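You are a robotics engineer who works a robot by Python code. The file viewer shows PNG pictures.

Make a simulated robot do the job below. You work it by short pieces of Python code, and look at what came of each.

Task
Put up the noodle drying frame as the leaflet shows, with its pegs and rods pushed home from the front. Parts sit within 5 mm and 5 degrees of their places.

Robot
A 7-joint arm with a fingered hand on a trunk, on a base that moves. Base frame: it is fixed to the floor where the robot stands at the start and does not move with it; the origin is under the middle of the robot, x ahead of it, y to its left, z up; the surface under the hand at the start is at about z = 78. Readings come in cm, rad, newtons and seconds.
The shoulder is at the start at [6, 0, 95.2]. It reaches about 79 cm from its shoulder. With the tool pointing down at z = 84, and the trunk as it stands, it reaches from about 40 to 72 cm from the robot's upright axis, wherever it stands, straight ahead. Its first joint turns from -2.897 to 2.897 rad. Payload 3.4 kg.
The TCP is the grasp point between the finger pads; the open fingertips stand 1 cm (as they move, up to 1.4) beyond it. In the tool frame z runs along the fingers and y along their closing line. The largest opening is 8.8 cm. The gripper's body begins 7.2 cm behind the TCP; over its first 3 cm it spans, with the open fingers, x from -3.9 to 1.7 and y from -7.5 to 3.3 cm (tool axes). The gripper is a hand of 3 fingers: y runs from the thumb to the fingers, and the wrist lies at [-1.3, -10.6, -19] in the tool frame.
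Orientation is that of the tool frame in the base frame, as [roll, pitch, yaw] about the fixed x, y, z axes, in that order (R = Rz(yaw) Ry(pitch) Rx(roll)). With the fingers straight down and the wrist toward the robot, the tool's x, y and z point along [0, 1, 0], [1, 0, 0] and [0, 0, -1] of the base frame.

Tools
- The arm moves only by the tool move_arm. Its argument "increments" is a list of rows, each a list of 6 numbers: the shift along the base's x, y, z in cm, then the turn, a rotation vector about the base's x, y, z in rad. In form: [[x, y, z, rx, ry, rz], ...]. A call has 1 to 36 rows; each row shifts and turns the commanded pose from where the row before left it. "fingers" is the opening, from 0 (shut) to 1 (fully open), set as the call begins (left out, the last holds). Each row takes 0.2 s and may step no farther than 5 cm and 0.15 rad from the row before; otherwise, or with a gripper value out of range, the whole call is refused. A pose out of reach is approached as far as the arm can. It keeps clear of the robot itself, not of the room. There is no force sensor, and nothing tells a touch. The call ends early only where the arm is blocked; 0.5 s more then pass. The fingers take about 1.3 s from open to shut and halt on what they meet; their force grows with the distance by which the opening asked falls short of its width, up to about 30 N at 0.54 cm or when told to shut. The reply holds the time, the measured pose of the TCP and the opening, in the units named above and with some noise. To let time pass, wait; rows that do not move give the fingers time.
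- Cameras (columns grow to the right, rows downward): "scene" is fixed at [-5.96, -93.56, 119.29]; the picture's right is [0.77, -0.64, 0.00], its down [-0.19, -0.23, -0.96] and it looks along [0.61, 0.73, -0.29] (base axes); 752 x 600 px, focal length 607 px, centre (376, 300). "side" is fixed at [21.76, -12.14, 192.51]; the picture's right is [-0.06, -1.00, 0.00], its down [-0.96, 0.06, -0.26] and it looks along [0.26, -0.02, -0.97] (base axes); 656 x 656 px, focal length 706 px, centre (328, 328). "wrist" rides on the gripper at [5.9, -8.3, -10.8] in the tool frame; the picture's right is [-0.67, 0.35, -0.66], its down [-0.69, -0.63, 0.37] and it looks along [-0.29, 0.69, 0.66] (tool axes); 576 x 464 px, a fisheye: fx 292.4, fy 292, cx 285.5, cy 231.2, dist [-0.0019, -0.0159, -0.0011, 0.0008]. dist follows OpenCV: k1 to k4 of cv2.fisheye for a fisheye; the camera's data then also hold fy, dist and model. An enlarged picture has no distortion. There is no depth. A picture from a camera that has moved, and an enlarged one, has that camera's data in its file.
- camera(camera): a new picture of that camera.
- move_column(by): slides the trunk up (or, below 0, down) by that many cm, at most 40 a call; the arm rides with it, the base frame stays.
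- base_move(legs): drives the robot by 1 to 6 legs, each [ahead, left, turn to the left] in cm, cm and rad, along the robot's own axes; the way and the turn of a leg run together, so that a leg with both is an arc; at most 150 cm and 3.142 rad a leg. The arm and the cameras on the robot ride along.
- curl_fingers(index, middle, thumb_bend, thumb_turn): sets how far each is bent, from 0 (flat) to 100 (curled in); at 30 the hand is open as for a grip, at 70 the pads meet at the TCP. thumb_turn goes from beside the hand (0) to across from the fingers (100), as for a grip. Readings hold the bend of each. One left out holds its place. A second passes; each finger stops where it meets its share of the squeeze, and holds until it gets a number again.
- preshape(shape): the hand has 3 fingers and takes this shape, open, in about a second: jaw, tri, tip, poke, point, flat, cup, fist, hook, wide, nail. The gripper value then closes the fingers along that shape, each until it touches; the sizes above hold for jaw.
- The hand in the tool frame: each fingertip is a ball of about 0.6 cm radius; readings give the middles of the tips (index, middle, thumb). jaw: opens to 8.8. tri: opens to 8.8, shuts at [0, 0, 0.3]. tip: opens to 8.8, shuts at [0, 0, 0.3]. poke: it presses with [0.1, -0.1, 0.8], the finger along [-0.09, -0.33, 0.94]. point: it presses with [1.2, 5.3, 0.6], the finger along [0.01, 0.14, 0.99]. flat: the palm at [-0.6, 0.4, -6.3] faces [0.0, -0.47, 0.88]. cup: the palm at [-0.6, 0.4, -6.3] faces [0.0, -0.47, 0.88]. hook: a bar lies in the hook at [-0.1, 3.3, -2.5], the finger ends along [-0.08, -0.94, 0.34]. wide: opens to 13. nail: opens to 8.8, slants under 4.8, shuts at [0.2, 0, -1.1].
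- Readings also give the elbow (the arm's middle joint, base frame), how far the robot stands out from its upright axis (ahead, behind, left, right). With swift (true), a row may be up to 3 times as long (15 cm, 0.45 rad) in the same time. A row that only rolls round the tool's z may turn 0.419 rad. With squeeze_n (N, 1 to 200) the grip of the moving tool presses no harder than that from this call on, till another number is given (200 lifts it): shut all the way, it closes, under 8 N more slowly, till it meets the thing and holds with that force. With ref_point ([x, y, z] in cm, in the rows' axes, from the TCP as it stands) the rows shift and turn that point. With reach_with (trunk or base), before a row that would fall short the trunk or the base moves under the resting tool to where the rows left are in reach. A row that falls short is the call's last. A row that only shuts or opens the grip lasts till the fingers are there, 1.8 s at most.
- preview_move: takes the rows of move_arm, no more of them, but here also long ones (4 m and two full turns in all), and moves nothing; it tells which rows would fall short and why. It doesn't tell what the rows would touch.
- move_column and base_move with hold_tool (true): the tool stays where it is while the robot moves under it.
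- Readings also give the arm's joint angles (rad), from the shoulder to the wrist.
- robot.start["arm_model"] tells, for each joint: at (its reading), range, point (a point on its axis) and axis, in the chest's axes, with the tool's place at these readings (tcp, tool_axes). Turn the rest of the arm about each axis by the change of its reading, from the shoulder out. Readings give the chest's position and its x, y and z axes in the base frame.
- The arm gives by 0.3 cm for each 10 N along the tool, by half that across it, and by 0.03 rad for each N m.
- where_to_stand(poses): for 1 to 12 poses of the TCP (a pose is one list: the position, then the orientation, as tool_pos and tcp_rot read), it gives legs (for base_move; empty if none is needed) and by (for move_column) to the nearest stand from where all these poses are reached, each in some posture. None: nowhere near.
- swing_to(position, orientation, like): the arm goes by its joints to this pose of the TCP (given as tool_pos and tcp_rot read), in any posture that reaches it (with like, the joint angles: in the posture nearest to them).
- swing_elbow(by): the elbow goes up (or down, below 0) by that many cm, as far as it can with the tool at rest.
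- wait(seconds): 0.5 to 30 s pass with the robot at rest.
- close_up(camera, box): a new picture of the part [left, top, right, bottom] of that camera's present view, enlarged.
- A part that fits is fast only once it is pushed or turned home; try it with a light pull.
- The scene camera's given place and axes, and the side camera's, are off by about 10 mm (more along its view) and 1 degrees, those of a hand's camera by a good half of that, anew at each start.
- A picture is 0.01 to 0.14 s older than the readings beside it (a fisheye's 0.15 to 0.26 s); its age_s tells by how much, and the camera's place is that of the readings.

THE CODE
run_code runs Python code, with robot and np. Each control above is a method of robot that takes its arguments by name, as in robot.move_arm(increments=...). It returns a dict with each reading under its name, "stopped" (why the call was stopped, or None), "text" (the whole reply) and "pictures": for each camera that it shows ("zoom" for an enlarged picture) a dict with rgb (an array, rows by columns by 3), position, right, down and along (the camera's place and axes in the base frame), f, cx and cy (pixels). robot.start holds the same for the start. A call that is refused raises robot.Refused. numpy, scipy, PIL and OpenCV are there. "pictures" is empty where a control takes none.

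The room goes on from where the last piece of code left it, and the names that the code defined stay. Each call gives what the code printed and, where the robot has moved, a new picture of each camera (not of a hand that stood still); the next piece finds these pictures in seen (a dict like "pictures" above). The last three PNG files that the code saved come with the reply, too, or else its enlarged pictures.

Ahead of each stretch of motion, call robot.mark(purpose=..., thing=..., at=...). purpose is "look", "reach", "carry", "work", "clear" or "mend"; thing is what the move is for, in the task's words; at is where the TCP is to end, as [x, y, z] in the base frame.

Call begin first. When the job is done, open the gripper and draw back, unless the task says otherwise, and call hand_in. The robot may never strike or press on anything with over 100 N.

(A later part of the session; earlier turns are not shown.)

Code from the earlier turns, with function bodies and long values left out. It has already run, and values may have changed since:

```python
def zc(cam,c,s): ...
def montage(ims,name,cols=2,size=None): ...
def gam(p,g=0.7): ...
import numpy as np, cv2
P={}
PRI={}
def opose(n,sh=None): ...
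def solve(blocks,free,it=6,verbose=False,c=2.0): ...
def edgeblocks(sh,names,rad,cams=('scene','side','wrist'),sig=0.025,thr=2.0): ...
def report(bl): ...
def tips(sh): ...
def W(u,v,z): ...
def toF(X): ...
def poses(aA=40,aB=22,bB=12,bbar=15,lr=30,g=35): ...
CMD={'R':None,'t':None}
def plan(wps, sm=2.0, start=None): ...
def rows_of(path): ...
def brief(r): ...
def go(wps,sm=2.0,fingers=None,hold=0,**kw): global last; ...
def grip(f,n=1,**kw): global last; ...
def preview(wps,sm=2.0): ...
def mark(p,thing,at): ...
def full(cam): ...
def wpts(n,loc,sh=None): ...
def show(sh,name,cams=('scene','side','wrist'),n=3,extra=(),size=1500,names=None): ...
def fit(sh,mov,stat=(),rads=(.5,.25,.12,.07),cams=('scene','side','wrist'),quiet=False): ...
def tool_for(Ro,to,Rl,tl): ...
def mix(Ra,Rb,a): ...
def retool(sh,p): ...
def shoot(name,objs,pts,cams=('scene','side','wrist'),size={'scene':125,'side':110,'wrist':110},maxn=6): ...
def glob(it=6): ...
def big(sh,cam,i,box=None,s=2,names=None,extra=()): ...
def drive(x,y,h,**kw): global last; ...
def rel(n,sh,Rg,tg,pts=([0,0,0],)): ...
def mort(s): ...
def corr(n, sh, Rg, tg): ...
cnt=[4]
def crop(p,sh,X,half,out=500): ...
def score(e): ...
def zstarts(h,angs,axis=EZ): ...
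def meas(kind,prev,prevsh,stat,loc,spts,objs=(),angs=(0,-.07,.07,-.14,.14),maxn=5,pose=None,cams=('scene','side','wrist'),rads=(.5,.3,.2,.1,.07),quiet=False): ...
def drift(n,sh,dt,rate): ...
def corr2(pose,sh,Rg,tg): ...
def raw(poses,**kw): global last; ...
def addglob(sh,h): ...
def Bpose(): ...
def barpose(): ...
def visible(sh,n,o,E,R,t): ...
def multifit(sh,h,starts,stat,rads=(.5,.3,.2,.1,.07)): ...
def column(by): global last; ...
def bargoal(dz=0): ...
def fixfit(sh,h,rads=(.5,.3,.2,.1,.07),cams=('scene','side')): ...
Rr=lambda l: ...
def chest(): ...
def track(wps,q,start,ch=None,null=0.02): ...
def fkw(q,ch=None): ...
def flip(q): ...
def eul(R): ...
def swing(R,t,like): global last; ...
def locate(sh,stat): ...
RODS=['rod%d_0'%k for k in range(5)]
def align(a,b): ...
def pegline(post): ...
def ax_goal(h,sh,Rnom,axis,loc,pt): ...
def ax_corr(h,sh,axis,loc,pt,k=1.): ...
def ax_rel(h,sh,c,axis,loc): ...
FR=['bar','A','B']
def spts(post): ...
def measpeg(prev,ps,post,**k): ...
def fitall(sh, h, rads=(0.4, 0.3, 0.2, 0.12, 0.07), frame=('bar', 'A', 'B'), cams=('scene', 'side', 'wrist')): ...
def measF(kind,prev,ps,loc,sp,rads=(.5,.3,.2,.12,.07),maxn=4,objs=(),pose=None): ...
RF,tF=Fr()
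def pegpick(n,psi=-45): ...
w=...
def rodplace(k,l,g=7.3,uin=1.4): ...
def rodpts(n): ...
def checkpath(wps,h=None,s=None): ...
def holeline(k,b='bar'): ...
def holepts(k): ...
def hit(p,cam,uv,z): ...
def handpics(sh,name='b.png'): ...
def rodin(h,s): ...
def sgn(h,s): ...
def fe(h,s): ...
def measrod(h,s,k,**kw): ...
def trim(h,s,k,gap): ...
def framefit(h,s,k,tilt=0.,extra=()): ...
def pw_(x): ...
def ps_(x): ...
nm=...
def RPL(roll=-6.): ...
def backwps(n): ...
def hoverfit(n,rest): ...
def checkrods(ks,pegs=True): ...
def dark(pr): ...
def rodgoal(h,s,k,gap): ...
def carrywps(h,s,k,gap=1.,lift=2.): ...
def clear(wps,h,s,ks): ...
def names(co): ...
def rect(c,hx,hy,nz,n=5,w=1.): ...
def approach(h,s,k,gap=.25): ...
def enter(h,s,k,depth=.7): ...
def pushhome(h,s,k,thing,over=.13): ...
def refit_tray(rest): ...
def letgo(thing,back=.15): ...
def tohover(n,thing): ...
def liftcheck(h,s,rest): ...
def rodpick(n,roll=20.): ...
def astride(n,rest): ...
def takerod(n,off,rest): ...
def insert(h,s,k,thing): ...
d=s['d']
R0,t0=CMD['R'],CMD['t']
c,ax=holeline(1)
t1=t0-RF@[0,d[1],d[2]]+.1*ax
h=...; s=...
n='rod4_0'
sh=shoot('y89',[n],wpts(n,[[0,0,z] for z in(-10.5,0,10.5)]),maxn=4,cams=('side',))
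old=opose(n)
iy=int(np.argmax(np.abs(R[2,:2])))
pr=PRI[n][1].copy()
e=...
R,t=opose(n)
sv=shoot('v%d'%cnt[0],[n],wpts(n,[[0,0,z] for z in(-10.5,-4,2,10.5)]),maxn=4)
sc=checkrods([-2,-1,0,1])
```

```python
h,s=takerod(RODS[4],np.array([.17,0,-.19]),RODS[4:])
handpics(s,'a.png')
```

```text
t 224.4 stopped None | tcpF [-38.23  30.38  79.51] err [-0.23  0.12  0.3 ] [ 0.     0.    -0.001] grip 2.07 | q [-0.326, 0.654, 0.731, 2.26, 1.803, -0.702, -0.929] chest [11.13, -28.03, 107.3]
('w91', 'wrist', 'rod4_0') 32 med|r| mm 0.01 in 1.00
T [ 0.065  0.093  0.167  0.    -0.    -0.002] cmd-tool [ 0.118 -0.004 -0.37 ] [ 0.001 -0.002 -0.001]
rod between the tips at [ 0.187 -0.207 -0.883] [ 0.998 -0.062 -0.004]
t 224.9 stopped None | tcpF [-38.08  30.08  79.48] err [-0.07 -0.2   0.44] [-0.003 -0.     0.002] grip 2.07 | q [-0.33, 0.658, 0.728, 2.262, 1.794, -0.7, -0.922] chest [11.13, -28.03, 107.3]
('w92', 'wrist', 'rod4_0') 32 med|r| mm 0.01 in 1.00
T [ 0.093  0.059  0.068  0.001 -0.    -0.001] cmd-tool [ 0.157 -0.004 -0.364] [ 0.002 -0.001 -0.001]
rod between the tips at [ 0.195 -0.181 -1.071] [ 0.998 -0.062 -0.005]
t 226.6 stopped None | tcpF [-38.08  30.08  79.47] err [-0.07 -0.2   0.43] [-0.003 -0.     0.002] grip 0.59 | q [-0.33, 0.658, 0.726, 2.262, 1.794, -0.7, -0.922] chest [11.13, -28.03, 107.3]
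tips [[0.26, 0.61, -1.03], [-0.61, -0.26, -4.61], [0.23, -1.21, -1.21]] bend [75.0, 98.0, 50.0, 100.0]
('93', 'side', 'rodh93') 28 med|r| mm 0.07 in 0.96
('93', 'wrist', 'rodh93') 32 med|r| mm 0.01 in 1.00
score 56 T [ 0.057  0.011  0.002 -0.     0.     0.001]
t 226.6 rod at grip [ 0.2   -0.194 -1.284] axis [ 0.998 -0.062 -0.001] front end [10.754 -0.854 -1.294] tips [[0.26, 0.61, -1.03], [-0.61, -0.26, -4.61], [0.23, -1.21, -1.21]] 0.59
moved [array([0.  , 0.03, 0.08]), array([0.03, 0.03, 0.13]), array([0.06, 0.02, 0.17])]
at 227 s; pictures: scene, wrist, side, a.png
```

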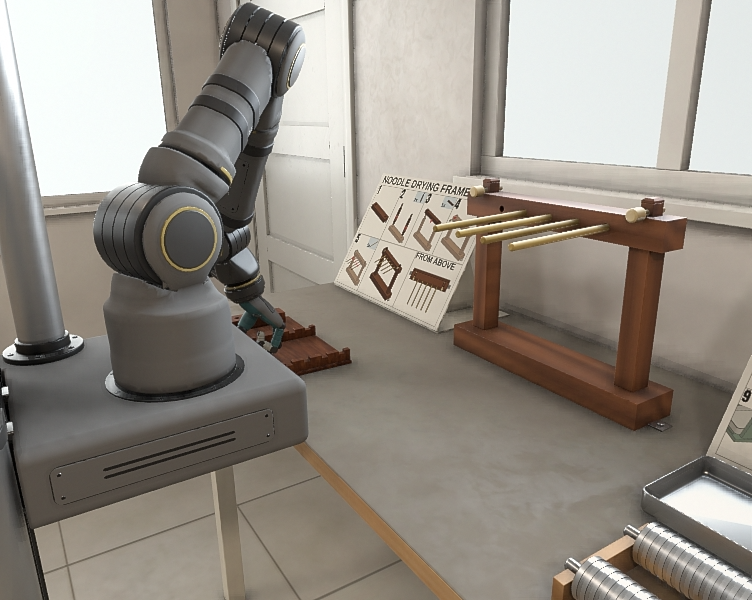

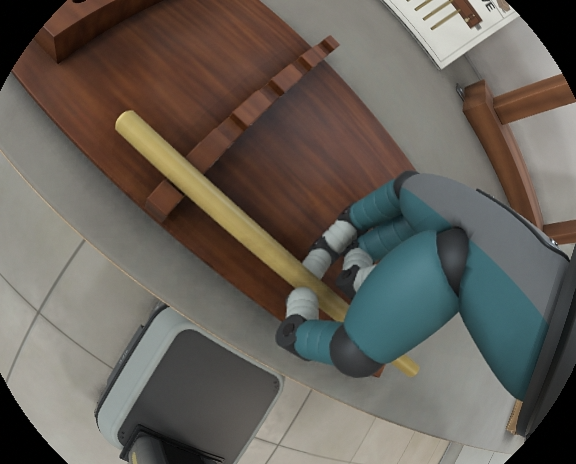

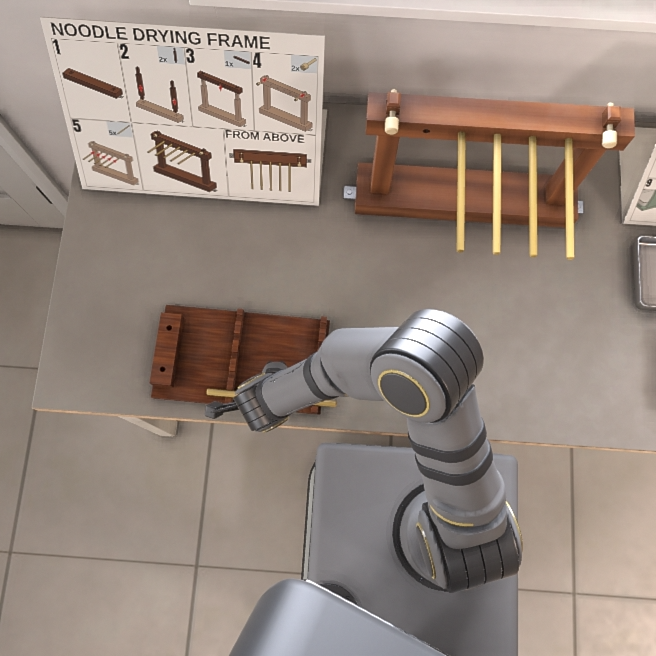

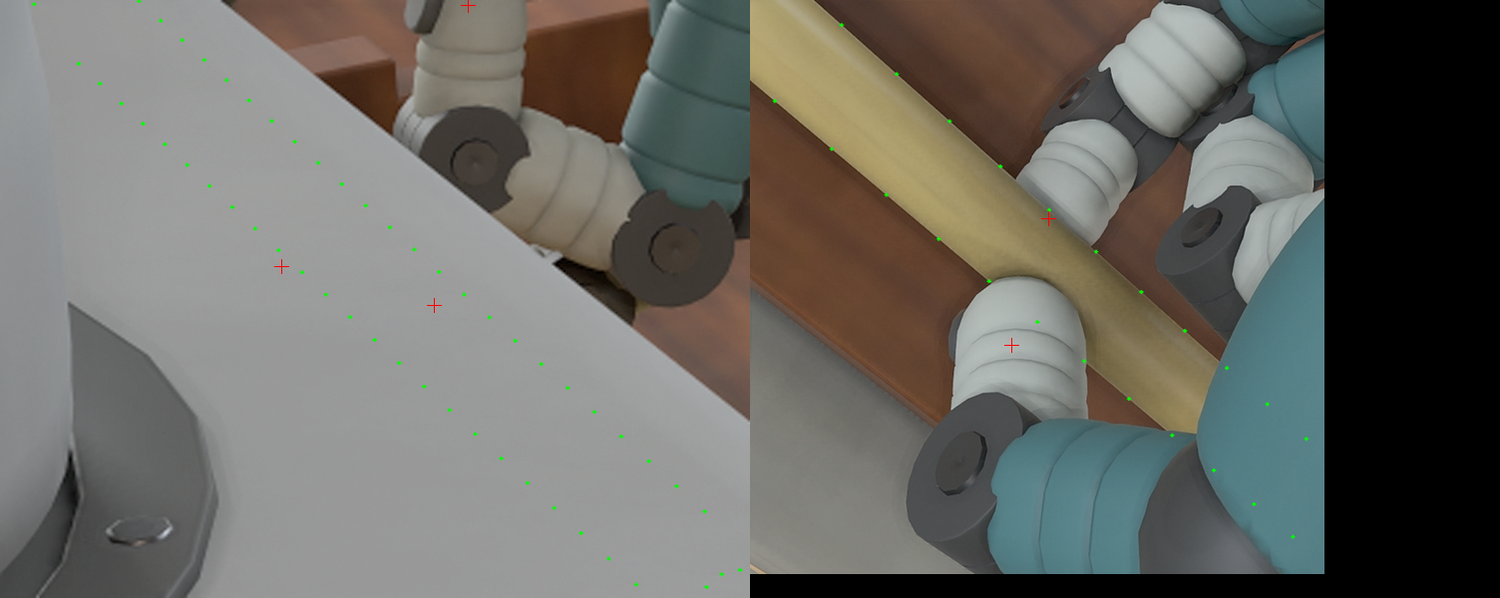

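```python
Rp=CMD['R'];t1=CMD['t']-.17*Rp[:,2]
mark('mend','fifth rod',t1)
grip(.17,n=1)
raw([(Rp,t1)]*2)
n='rod4_0';sh=shoot('y94',[n],wpts(n,[[0,0,z] for z in(-10.5,0,10.5)]),maxn=4,cams=('side',))
old=opose(n);PRI[n]=(P[n].copy(),PRI[n][1])
for rad in(.2,.08,.05):
    e=edgeblocks(sh,[n],rad,cams=('side',));solve(e,[n],c=rad/.04)
report(e);R,t=opose(n);print((RF.T@(t-old[1])).round(2),(RF.T@R[:,2]).round(3))
p=astride(n,[n])
```

```text
t 227.9 stopped None | tcpF [-38.07  30.08  79.48] err [-0.06 -0.2   0.44] [-0.003 -0.     0.002] grip 1.6 | q [-0.33, 0.658, 0.726, 2.262, 1.794, -0.7, -0.922] chest [11.13, -28.03, 107.3]
tips [[0.21, 1.32, -1.12], [-0.69, -0.34, -4.08], [0.2, -1.44, -1.18]] bend [72.0, 94.0, 50.0, 100.0]
t 228.5 stopped None | tcpF [-38.1   30.14  79.42] err [-0.14 -0.13  0.22] [-0.    -0.002 -0.   ] grip 1.59 | q [-0.326, 0.654, 0.73, 2.26, 1.801, -0.7, -0.929] chest [11.13, -28.03, 107.3]
('y94', 'side', 'rod4_0') 29 med|r| mm 0.08 in 0.97
[0.02 0.01 0.  ] [-0.034 -0.999 -0.003]
('w94', 'wrist', 'rod4_0') 31 med|r| mm 0.02 in 1.00
T [-0.202  0.026 -0.135  0.    -0.     0.   ] cmd-tool [ 0.227  0.035 -0.08 ] [ 0.001  0.002 -0.002]
rod between the tips at [ 0.256 -0.202 -1.197] [ 0.998 -0.057 -0.006]
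at 228 s; pictures: scene, wrist, side, 1436_zoom.png, 1437_zoom.png, 1438_zoom.png
```

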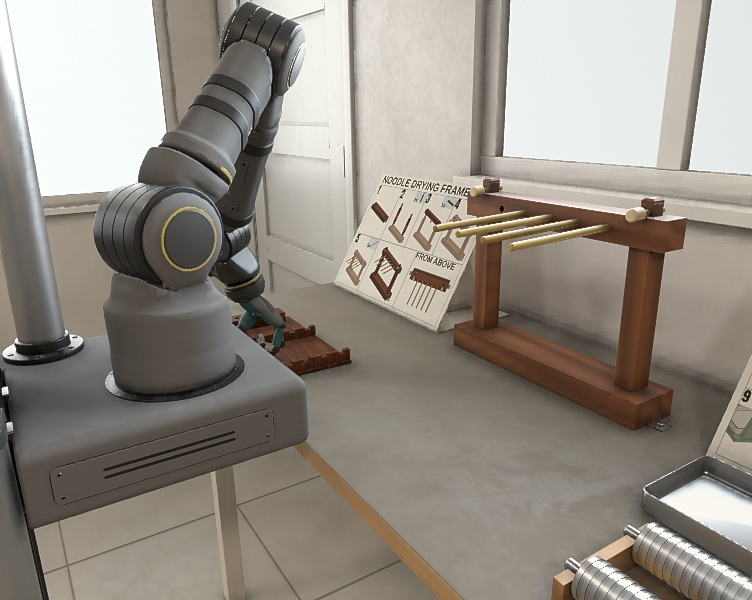

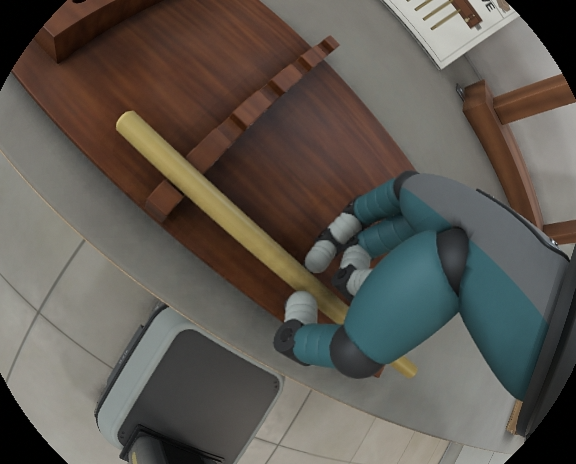

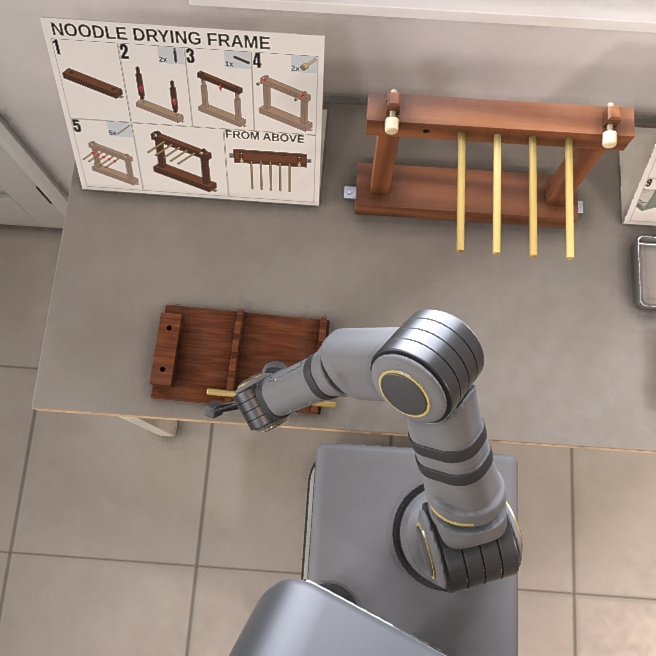

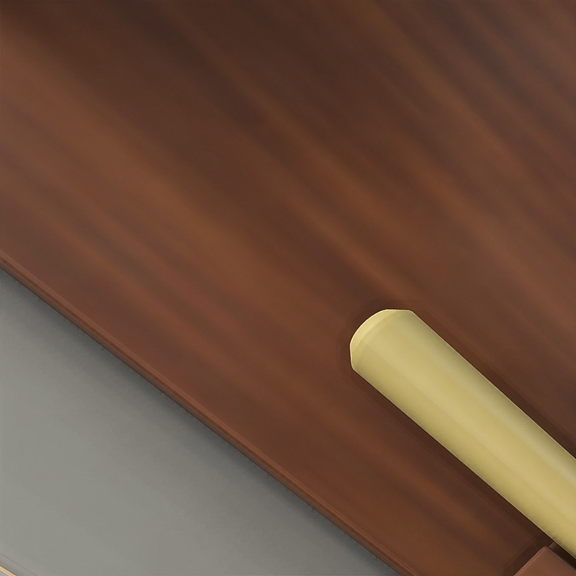

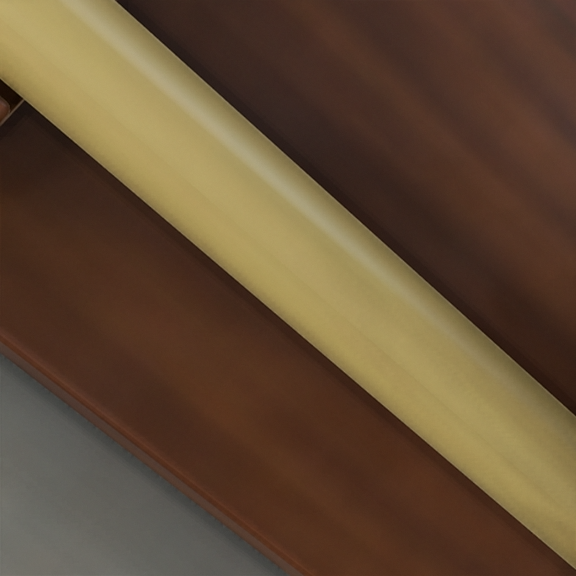

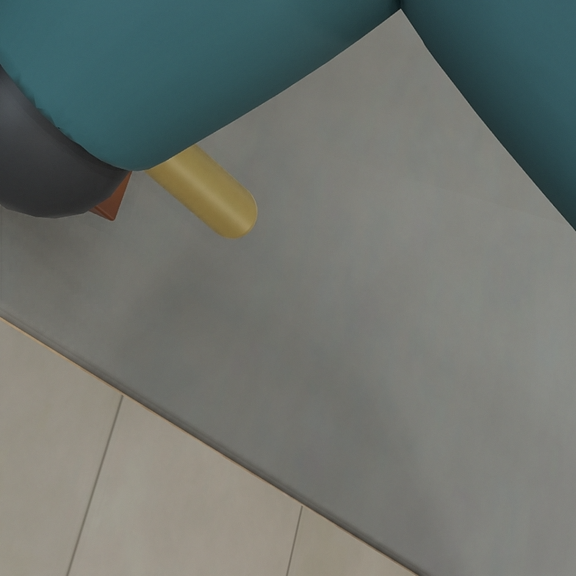

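```python
last=robot.wait(seconds=.5);brief(last)
p=astride(n,[n]);p=astride(n,[n])
montage([gam(zc('wrist',(305,285),130))],'a.png',cols=1,size=700)
```

```text
t 229.0 stopped None | tcpF [-38.1   30.14  79.43] err [-0.14 -0.13  0.23] [-0.    -0.002 -0.   ] grip 1.59 | q [-0.326, 0.654, 0.731, 2.26, 1.801, -0.7, -0.929] chest [11.13, -28.03, 107.3]
('w95', 'wrist', 'rod4_0') 32 med|r| mm 0.01 in 1.00
T [-0.152  0.045 -0.009  0.    -0.    -0.001] cmd-tool [ 0.172  0.015 -0.217] [ 0.001  0.002 -0.002]
rod between the tips at [ 0.229 -0.201 -1.05 ] [ 0.998 -0.057 -0.005]
('w96', 'wrist', 'rod4_0') 32 med|r| mm 0.01 in 1.00
T [-0.152  0.045 -0.009  0.    -0.    -0.001] cmd-tool [ 0.173  0.015 -0.217] [ 0.001  0.002 -0.002]
rod between the tips at [ 0.229 -0.201 -1.05 ] [ 0.998 -0.057 -0.005]
at 229 s; pictures: scene, wrist, side, a.png
```

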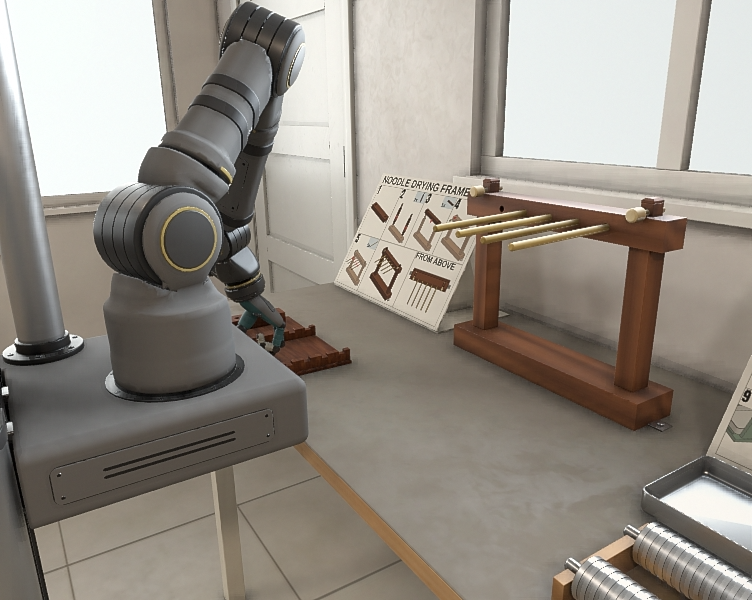

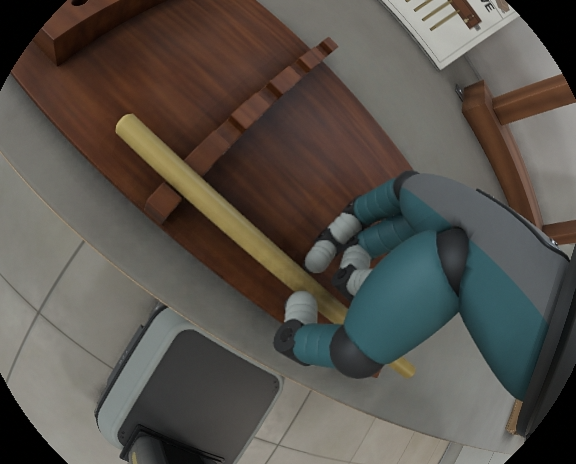

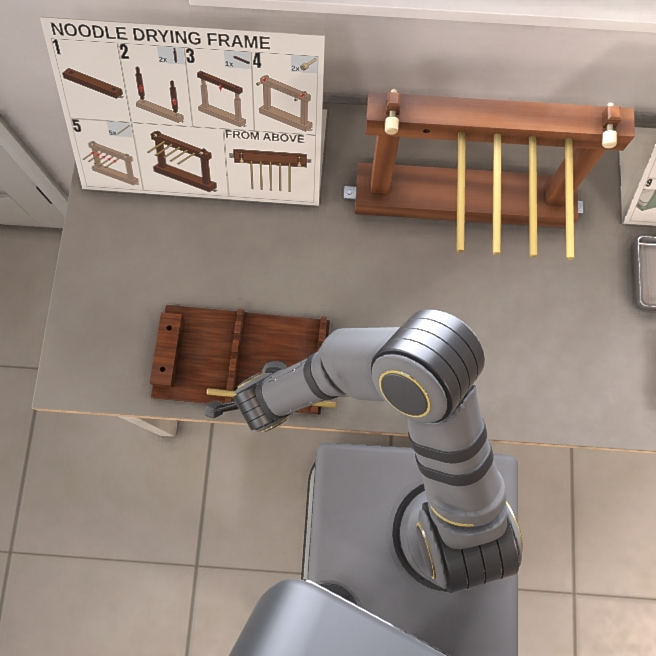

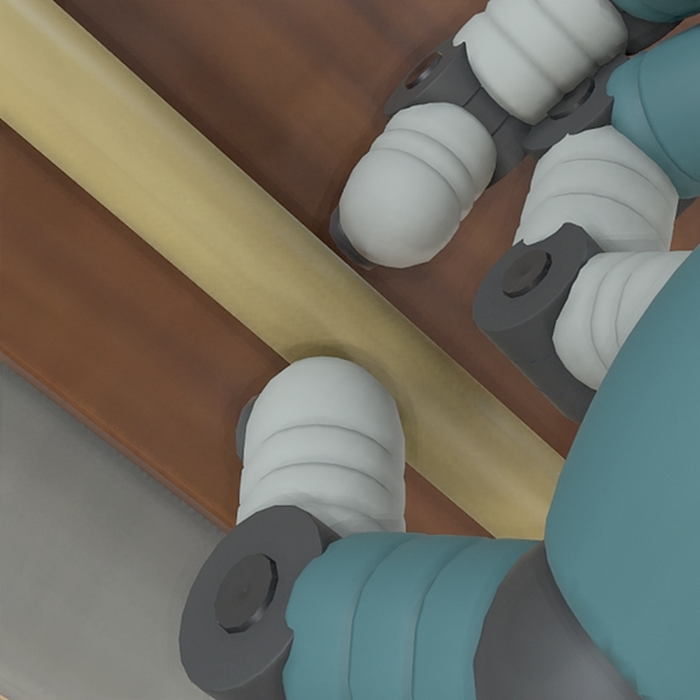

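```python
grip(0,n=2,squeeze_n=5)
h,s=meas('rod',n,None,[],[[0,0,-10.5],[0,0,-4],[0,0,10.5]],[],angs=(0,),rads=(.3,.2,.12,.07),maxn=3);p,a=rodin(h,s)
handpics(s,'a.png')
if -1.21<p[2]<-.95:
    mark('carry','fifth rod',W(-9.3,10,103))
    hb,sb,ok=liftcheck(h,s,[]);handpics(sb,'b.png');print(ok)
    wps=carrywps(hb,sb,2);print(checkpath(wps,hb,sb),clear(wps,hb,sb,[-2,-1,0,1]))
```

```text
t 230.4 stopped None | tcpF [-38.11  30.15  79.44] err [-0.14 -0.12  0.24] [-0.    -0.002 -0.   ] grip 0.5 | q [-0.326, 0.654, 0.731, 2.26, 1.803, -0.7, -0.929] chest [11.13, -28.03, 107.3]
tips [[0.31, 0.64, -1.0], [-0.77, -0.29, -4.53], [0.21, -1.14, -1.22]] bend [75.0, 97.0, 50.0, 100.0]
('97', 'side', 'rodh97') 26 med|r| mm 0.07 in 1.00
('97', 'wrist', 'rodh97') 33 med|r| mm 0.01 in 1.00
score 57 T [-0.189  0.04  -0.015  0.    -0.    -0.   ]
t 230.4 rod at grip [ 0.2   -0.158 -1.084] axis [ 0.998 -0.065 -0.004] front end [10.753 -0.845 -1.126] tips [[0.31, 0.64, -1.0], [-0.77, -0.29, -4.53], [0.21, -1.14, -1.22]] 0.5
t 230.4 rod at grip [ 0.2   -0.158 -1.084] axis [ 0.998 -0.065 -0.004] front end [10.753 -0.845 -1.126] tips [[0.31, 0.64, -1.0], [-0.77, -0.29, -4.53], [0.21, -1.14, -1.22]] 0.5
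t 231.5 stopped None | tcpF [-38.21  30.17  81.68] err [-0.24 -0.09  0.28] [-0.    -0.002 -0.   ] grip 0.5 | q [-0.274, 0.583, 0.794, 2.278, 1.899, -0.716, -1.012] chest [11.12, -28.03, 107.3]
score 77 T [ 0.039  0.027 -0.101  0.     0.     0.001]
in-hand change [-0.031 -0.032  0.069] [ 0.007 -0.009 -0.002]
t 231.5 rod at grip [ 0.2   -0.192 -1.016] axis [ 0.998 -0.067  0.004] front end [10.721 -0.895 -0.972] tips [[0.29, 0.69, -0.96], [-0.74, -0.22, -4.74], [0.21, -1.14, -1.22]] 0.5
True
ik err 0.0 dq 0.09 marg 0.26 22 [ 0.01  0.59  0.61  1.41  2.23 -1.74 -0.84]
d [31. 31. 31. 31. 31. 32. 32. 33. 34. 35. 36. 37. 38. 39. 40. 42. 43. 45. 46. 47. 48. 48.]
[[-37.5, 41.0, 82.4], [-38.0, 20.0, 82.4]]
[[-37.2, 40.9, 83.8], [-38.0, 19.9, 84.0]]
[[-33.9, 39.5, 86.1], [-37.9, 18.9, 86.9]]
[[-29.7, 37.4, 88.2], [-37.7, 18.0, 89.6]]
[[-25.6, 34.8, 90.4], [-37.3, 17.5, 92.3]]
[[-21.7, 31.9, 92.8], [-36.7, 17.3, 94.8]]
[[-17.9, 28.2, 95.4], [-35.5, 17.0, 97.2]]
[[-13.3, 22.5, 98.1], [-32.8, 15.0, 99.5]]
[[-8.9, 16.4, 101.1], [-29.6, 13.0, 101.7]]
[[-5.4, 11.5, 103.4], [-26.4, 11.2, 103.4]]
[[-3.5, 10.1, 103.9], [-24.5, 10.0, 103.9]]
least axis distance to set rods 4.88 foremost u -3.2
True True
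at 231 s; pictures: scene, wrist, side, a.png, b.png
```

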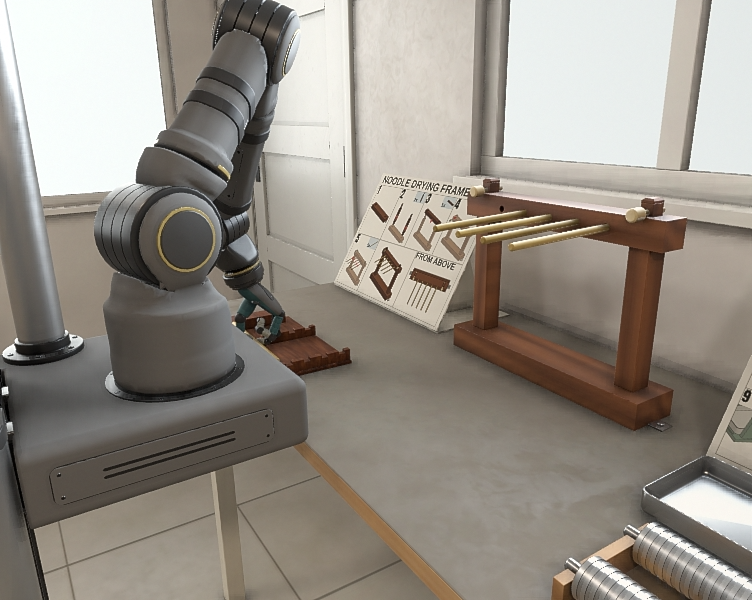

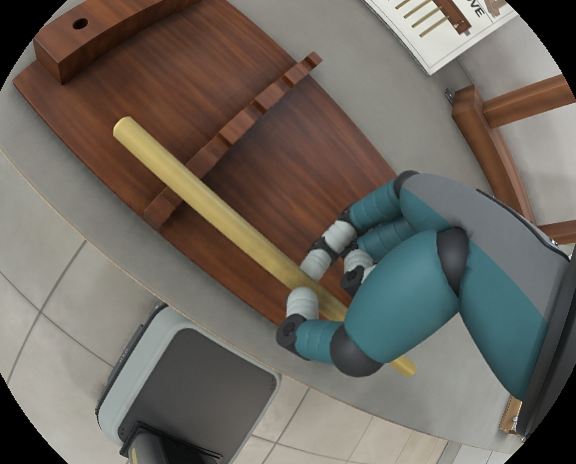

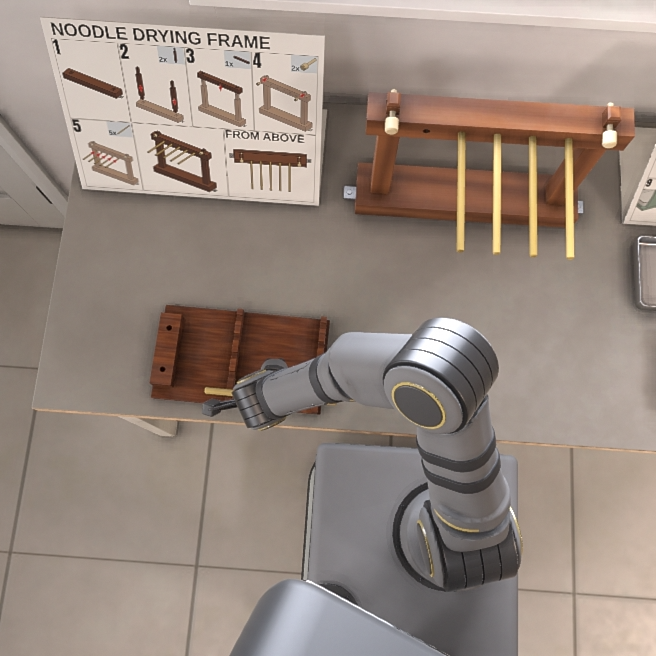

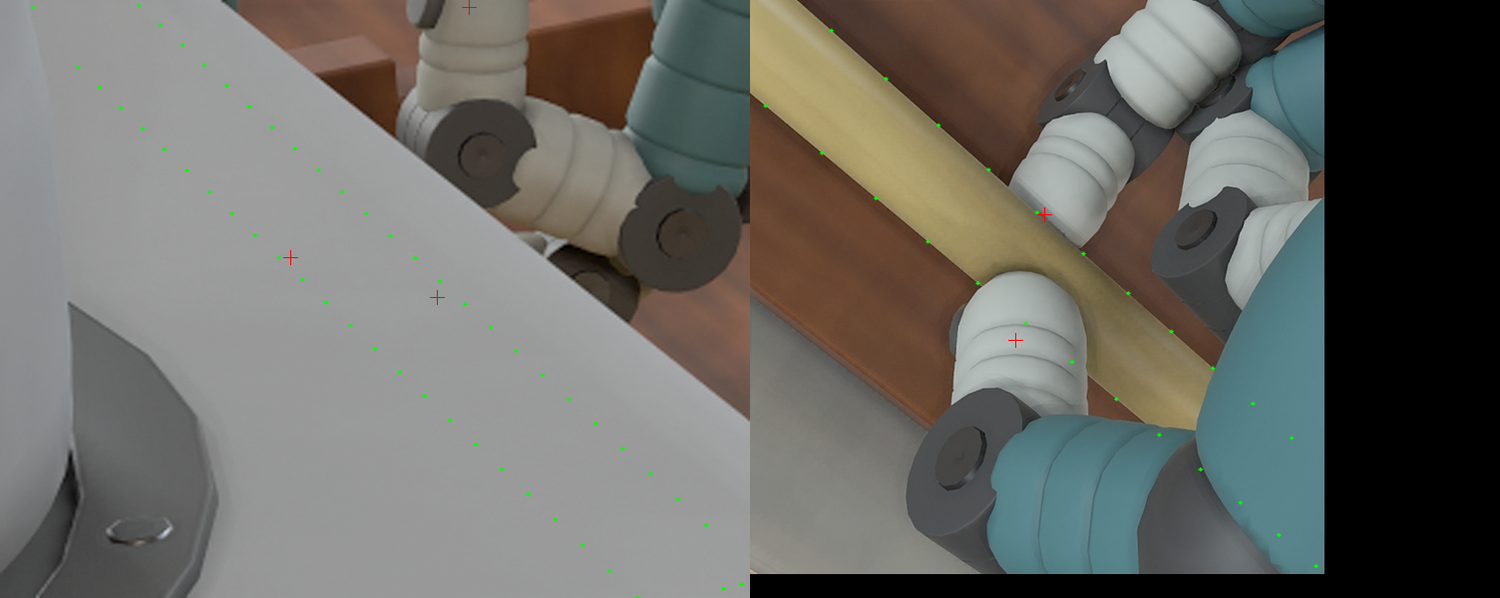

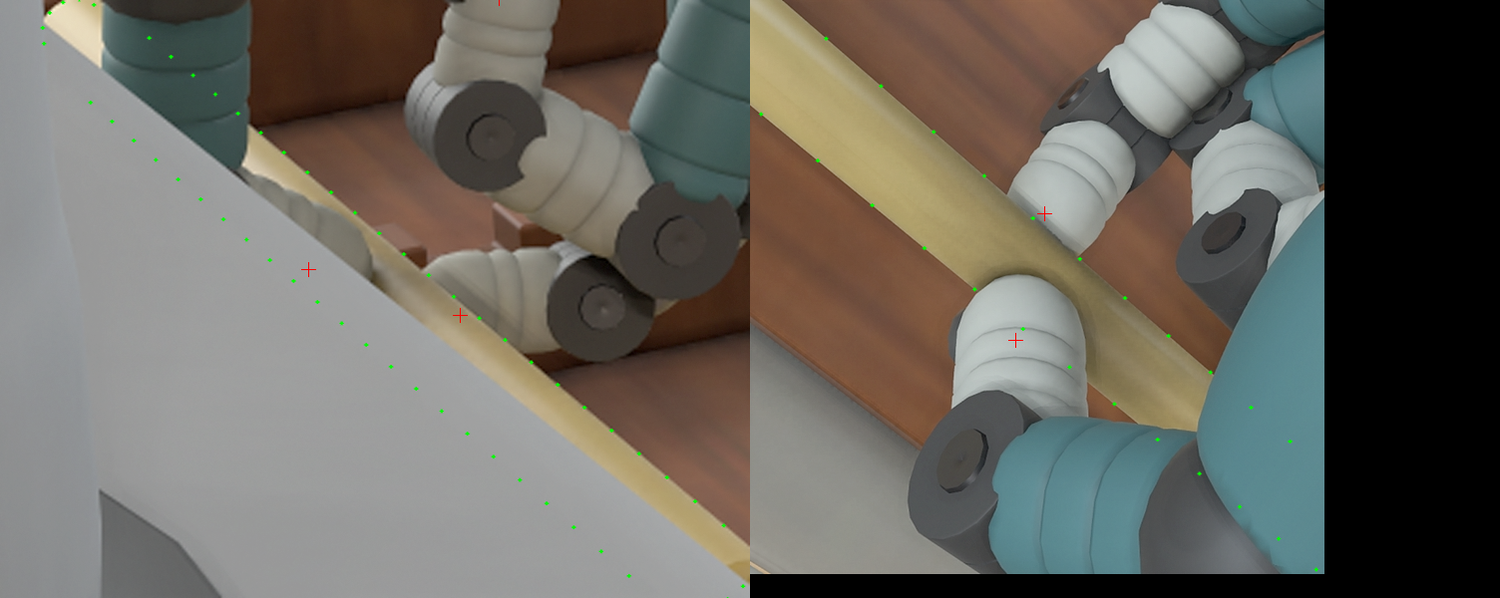

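```python
go(wps,hold=2);assert last['grip_width']>.2
h,s=measrod(hb,sb,2)
show(s,'a.png',n=1,extra=tips(s))
c,ax=holeline(2);r=robot.preview_move(increments=[[float(x) for x in 1.2*ax]+[0,0,0]]*4);print(r['text'][:300])
```

```text
t 236.1 stopped None | tcpF [-14.09   9.43 103.17] err [-0.16 -0.16  0.2 ] [ 0.003 -0.002 -0.004] grip 0.46 | q [-0.037, 0.557, 0.52, 1.414, 2.278, -1.719, -0.857] chest [11.16, -28.06, 107.3]
bar shift L [ 0.09  0.01 -0.  ] R [0.02 0.01 0.  ] rot [-0.    -0.    -0.002]
rodh99 in bar frame: origin [-13.86    9.911   2.134] axis [-1.    -0.001  0.006]
score 319 T [ 0.233  0.125 -0.16  -0.     0.002  0.   ]
in hand [ 0.262 -0.198 -0.999] [-0.997  0.071 -0.008]
t 236.1 rod at grip [ 0.2   -0.194 -0.999] axis [ 0.997 -0.071  0.008] front end [10.735 -0.947 -0.913] tips [[0.33, 0.63, -1.03], [-0.74, -0.22, -4.74], [0.23, -1.08, -1.24]] 0.46
FRONT END rel hole (u,v,z) [-1.162 -0.085  0.041] axis err (v,z) [ 0.001 -0.006]
every row is in reach
fingertips at the last pose, as now bent (base frame): [[65.3, -29.5, 104.3], [64.4, -28.2, 108.0], [65.5, -27.8, 104.3]]
at 236 s; pictures: scene, wrist, side, a.png
```

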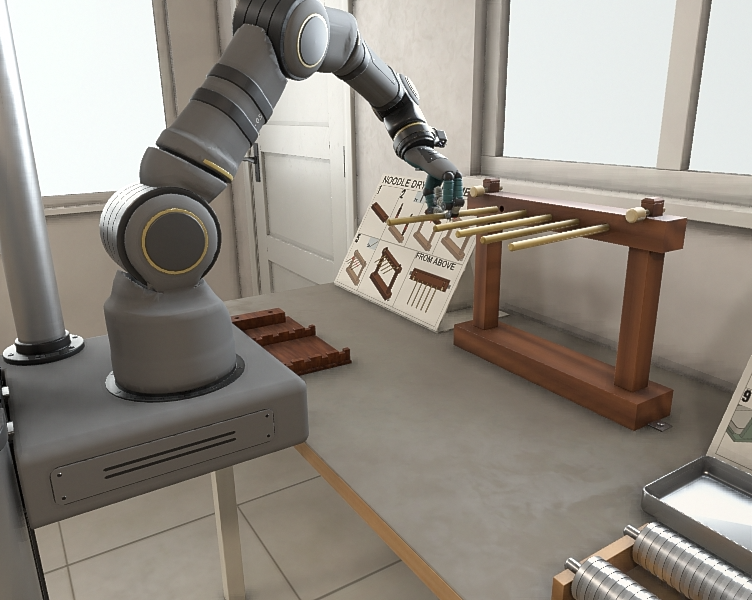

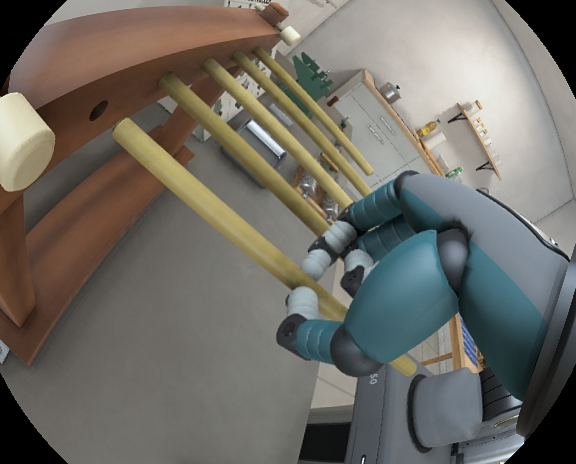

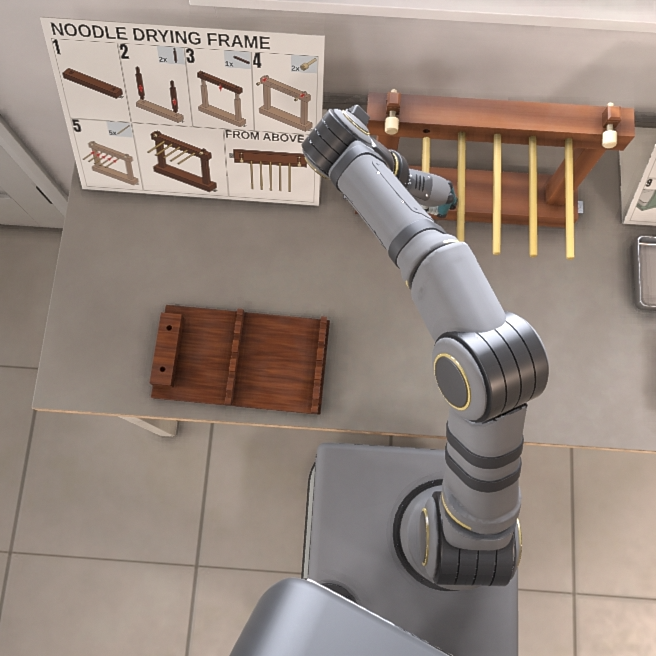

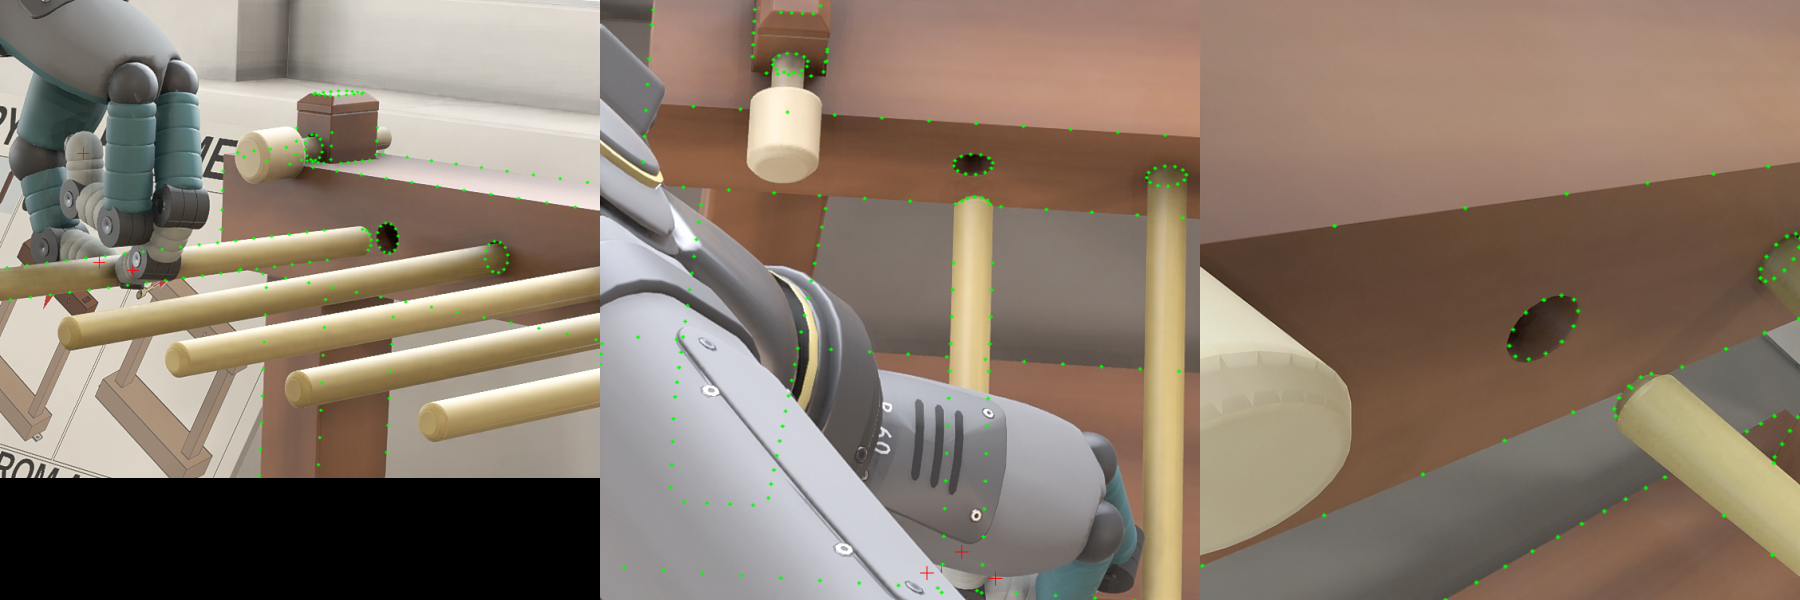

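```python
h,s=insert(h,s,2,'fifth rod')
show(s,'a.png',n=1)
```

```text
t 237.1 stopped None | tcpF [-13.09   9.54 103.24] err [-0.08 -0.15  0.31] [ 0.003 -0.002 -0.004] grip 0.46 | q [-0.049, 0.593, 0.515, 1.358, 2.262, -1.735, -0.873] chest [11.17, -28.06, 107.3]
bar shift L [ 0.09  0.02 -0.  ] R [ 0.03  0.02 -0.01] rot [ 0.    -0.002 -0.002]
rodh100 in bar frame: origin [-13.029   9.999   2.224] axis [-1.    -0.012  0.009]
score 307 T [ 0.024  0.064 -0.092 -0.003 -0.001 -0.001]
in hand [ 0.328 -0.211 -1.031] [-0.996  0.084 -0.011]
t 237.1 rod at grip [ 0.2   -0.2   -1.032] axis [ 0.996 -0.084  0.011] front end [10.791 -1.093 -0.916] tips [[0.33, 0.63, -1.03], [-0.74, -0.22, -4.74], [0.23, -1.08, -1.24]] 0.46
FRONT END rel hole (u,v,z) [-0.333  0.115  0.097] axis err (v,z) [ 0.012 -0.009]
t 238.5 stopped None | tcpF [-12.04   9.45 103.08] err [-0.06 -0.15  0.23] [ 0.003 -0.002 -0.004] grip 0.46 | q [-0.058, 0.632, 0.506, 1.3, 2.244, -1.744, -0.894] chest [11.17, -28.06, 107.3]
bar shift L [ 0.09 -0.    0.  ] R [ 0.02 -0.   -0.02] rot [ 0.001 -0.001 -0.003]
rodh101 in bar frame: origin [-11.924   9.85    2.086] axis [-1.    -0.017  0.008]
score 303 T [ 0.017 -0.065 -0.093  0.001  0.003 -0.   ]
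in hand [ 0.274 -0.203 -1.029] [-0.996  0.087 -0.009]
t 238.5 rod at grip [ 0.2   -0.197 -1.029] axis [ 0.996 -0.087  0.009] front end [10.734 -1.112 -0.937] tips [[0.33, 0.63, -1.03], [-0.74, -0.22, -4.74], [0.23, -1.08, -1.24]] 0.46
FRONT END rel hole (u,v,z) [ 0.772  0.029 -0.027] axis err (v,z) [ 0.017 -0.008]
t 240.3 stopped None | tcpF [ -9.41   9.65 103.2 ] err [-0.17 -0.08  0.35] [ 0.003 -0.002 -0.004] grip 0.46 | q [-0.096, 0.747, 0.485, 1.11, 2.197, -1.787, -0.958] chest [11.16, -28.06, 107.3]
bar shift L [ 0.31 -0.01  0.03] R [ 0.06 -0.01  0.01] rot [ 0.001  0.003 -0.008]
rodh102 in bar frame: origin [-9.389 10.029  2.001] axis [-1.    -0.001  0.002]
score 675
A tilt [ 0.003 -0.001  1.   ]
B tilt [ 0.01  -0.001  1.   ]
t 240.3 rod at grip [ 0.2   -0.15  -0.966] axis [ 0.998 -0.066  0.009] front end [10.632 -0.843 -0.872] tips [[0.35, 0.72, -1.01], [-0.74, -0.22, -4.74], [0.13, -1.12, -1.18]] 0.46
FRONT END rel hole [ 3.309  0.02  -0.054] axis err [ 0.001 -0.002]
at 240 s; pictures: scene, wrist, side, a.png
```

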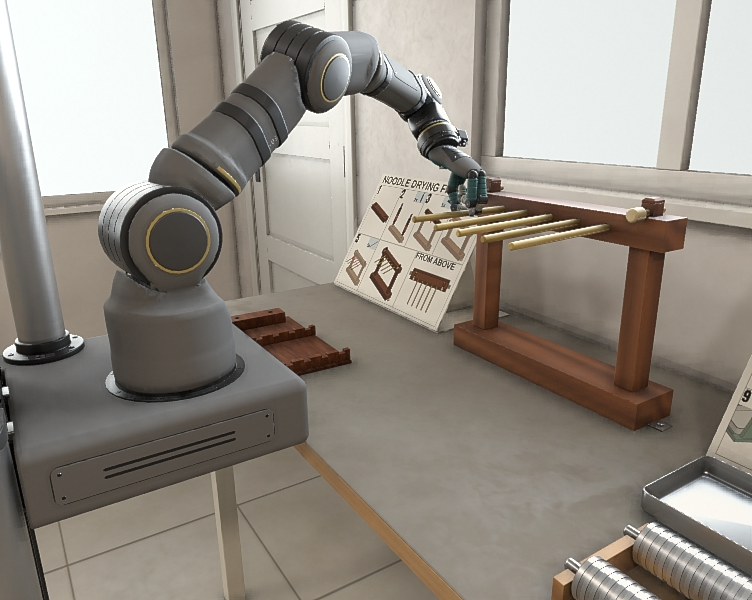

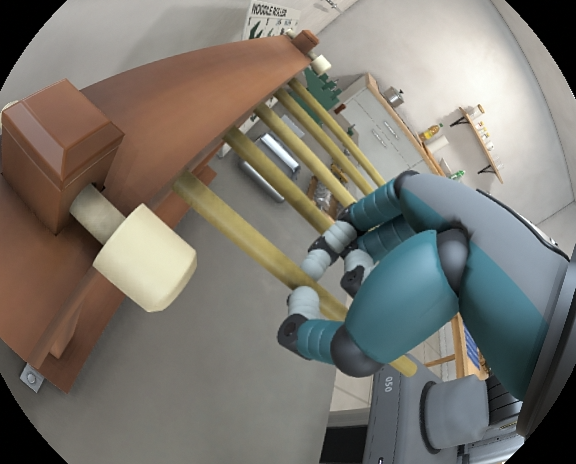

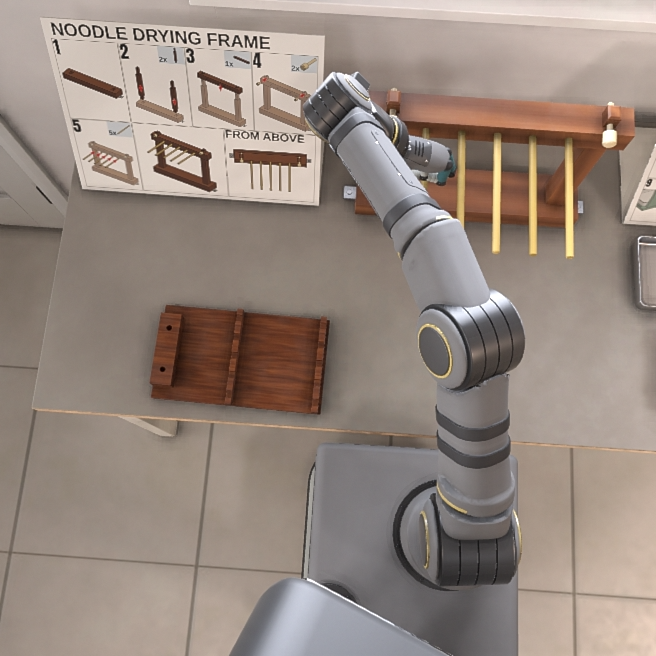

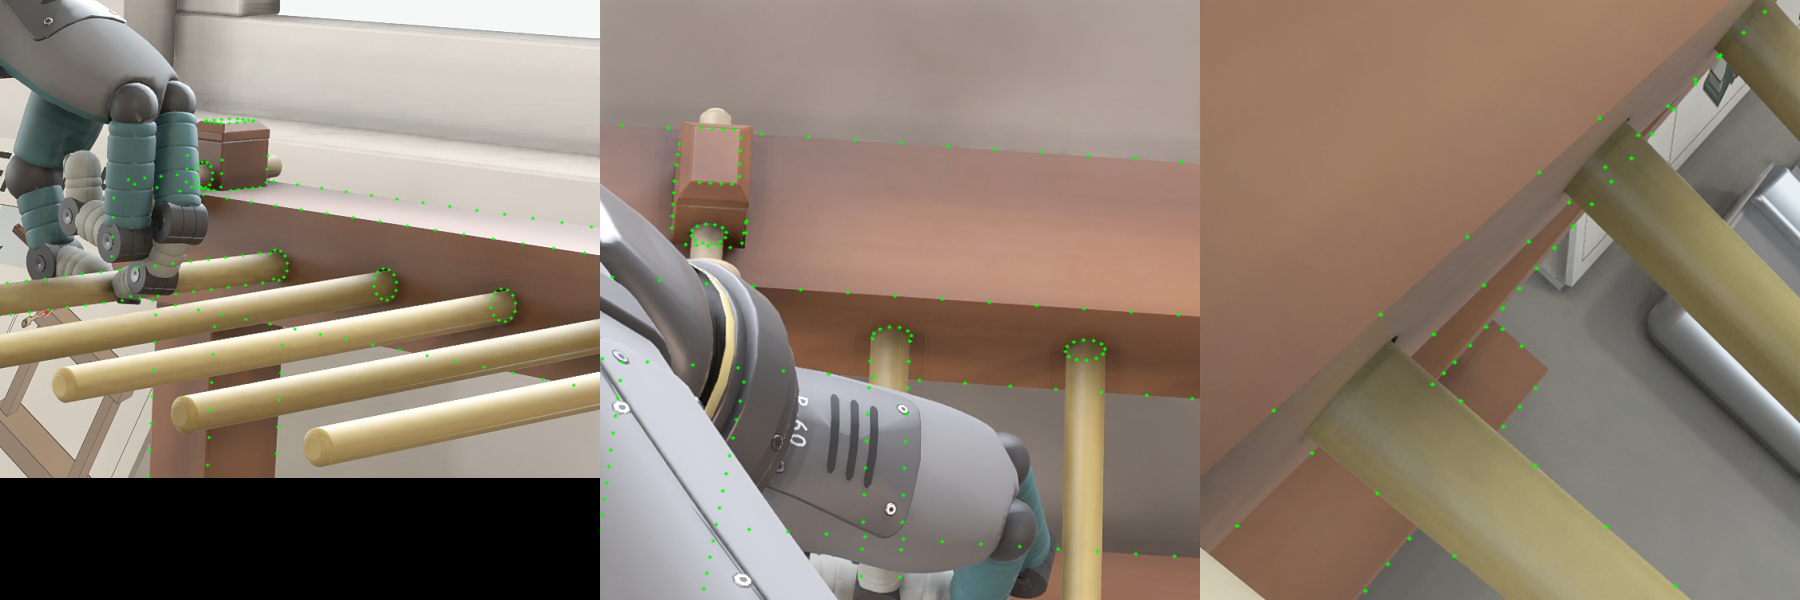

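```python
R0,t0=CMD['R'],CMD['t'];tend=W(-27,24,109)
mark('clear','fifth rod',tend)
grip(.23,n=1)
go([(R0,t0+[0,0,3.],1.6,.1),(R0,t0+[0,0,5.]-4*ax+RF[:,1],3,.1)],sm=1.)
w=[(R0,tend,4,.1)];assert checkpath(w)
go(w,fingers=1.,hold=2)
sc=checkrods([-2,-1,0,1,2]);report(sc['eob'])
nm=sc['name'];Rb,tb=opose('base')
for n in FR:
    R,t=opose(n+'@'+nm);print(n,'origin',toF(t).round(2),'z axis',(RF.T@R[:,2]).round(3),'x axis',(RF.T@R[:,0]).round(3))
show(sc,'a.png',n=4,cams=('scene','side'))
```

```text
t 241.8 stopped None | tcpF [ -9.4    9.65 103.2 ] err [-0.16 -0.08  0.35] [ 0.003 -0.002 -0.004] grip 2.1 | q [-0.096, 0.747, 0.485, 1.11, 2.197, -1.787, -0.958] chest [11.17, -28.06, 107.3]
tips [[0.17, 1.61, -1.02], [-0.76, -0.25, -3.93], [0.12, -1.68, -1.19]] bend [71.0, 93.0, 50.0, 100.0]
t 243.3 stopped None | tcpF [-13.51  10.59 108.08] err [-0.28 -0.12  0.23] [ 0.003 -0.004 -0.002] grip 2.1 | q [-0.079, 0.565, 0.529, 1.241, 2.26, -1.852, -0.949] chest [11.16, -28.05, 107.3]
ik err 0.9435 dq 0.09 marg 0.0 8 [-0.4   0.44  0.61  1.4   2.51 -2.01 -0.54]
d [51. 50. 50. 49. 48. 48. 48. 48.]
Traceback (most recent call last):
  File "code129", line 5, in <module>
    w=[(R0,tend,4,.1)];assert checkpath(w)
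                              ~~~~~~~~~^^^
AssertionError
at 243 s; pictures: scene, wrist, side
```

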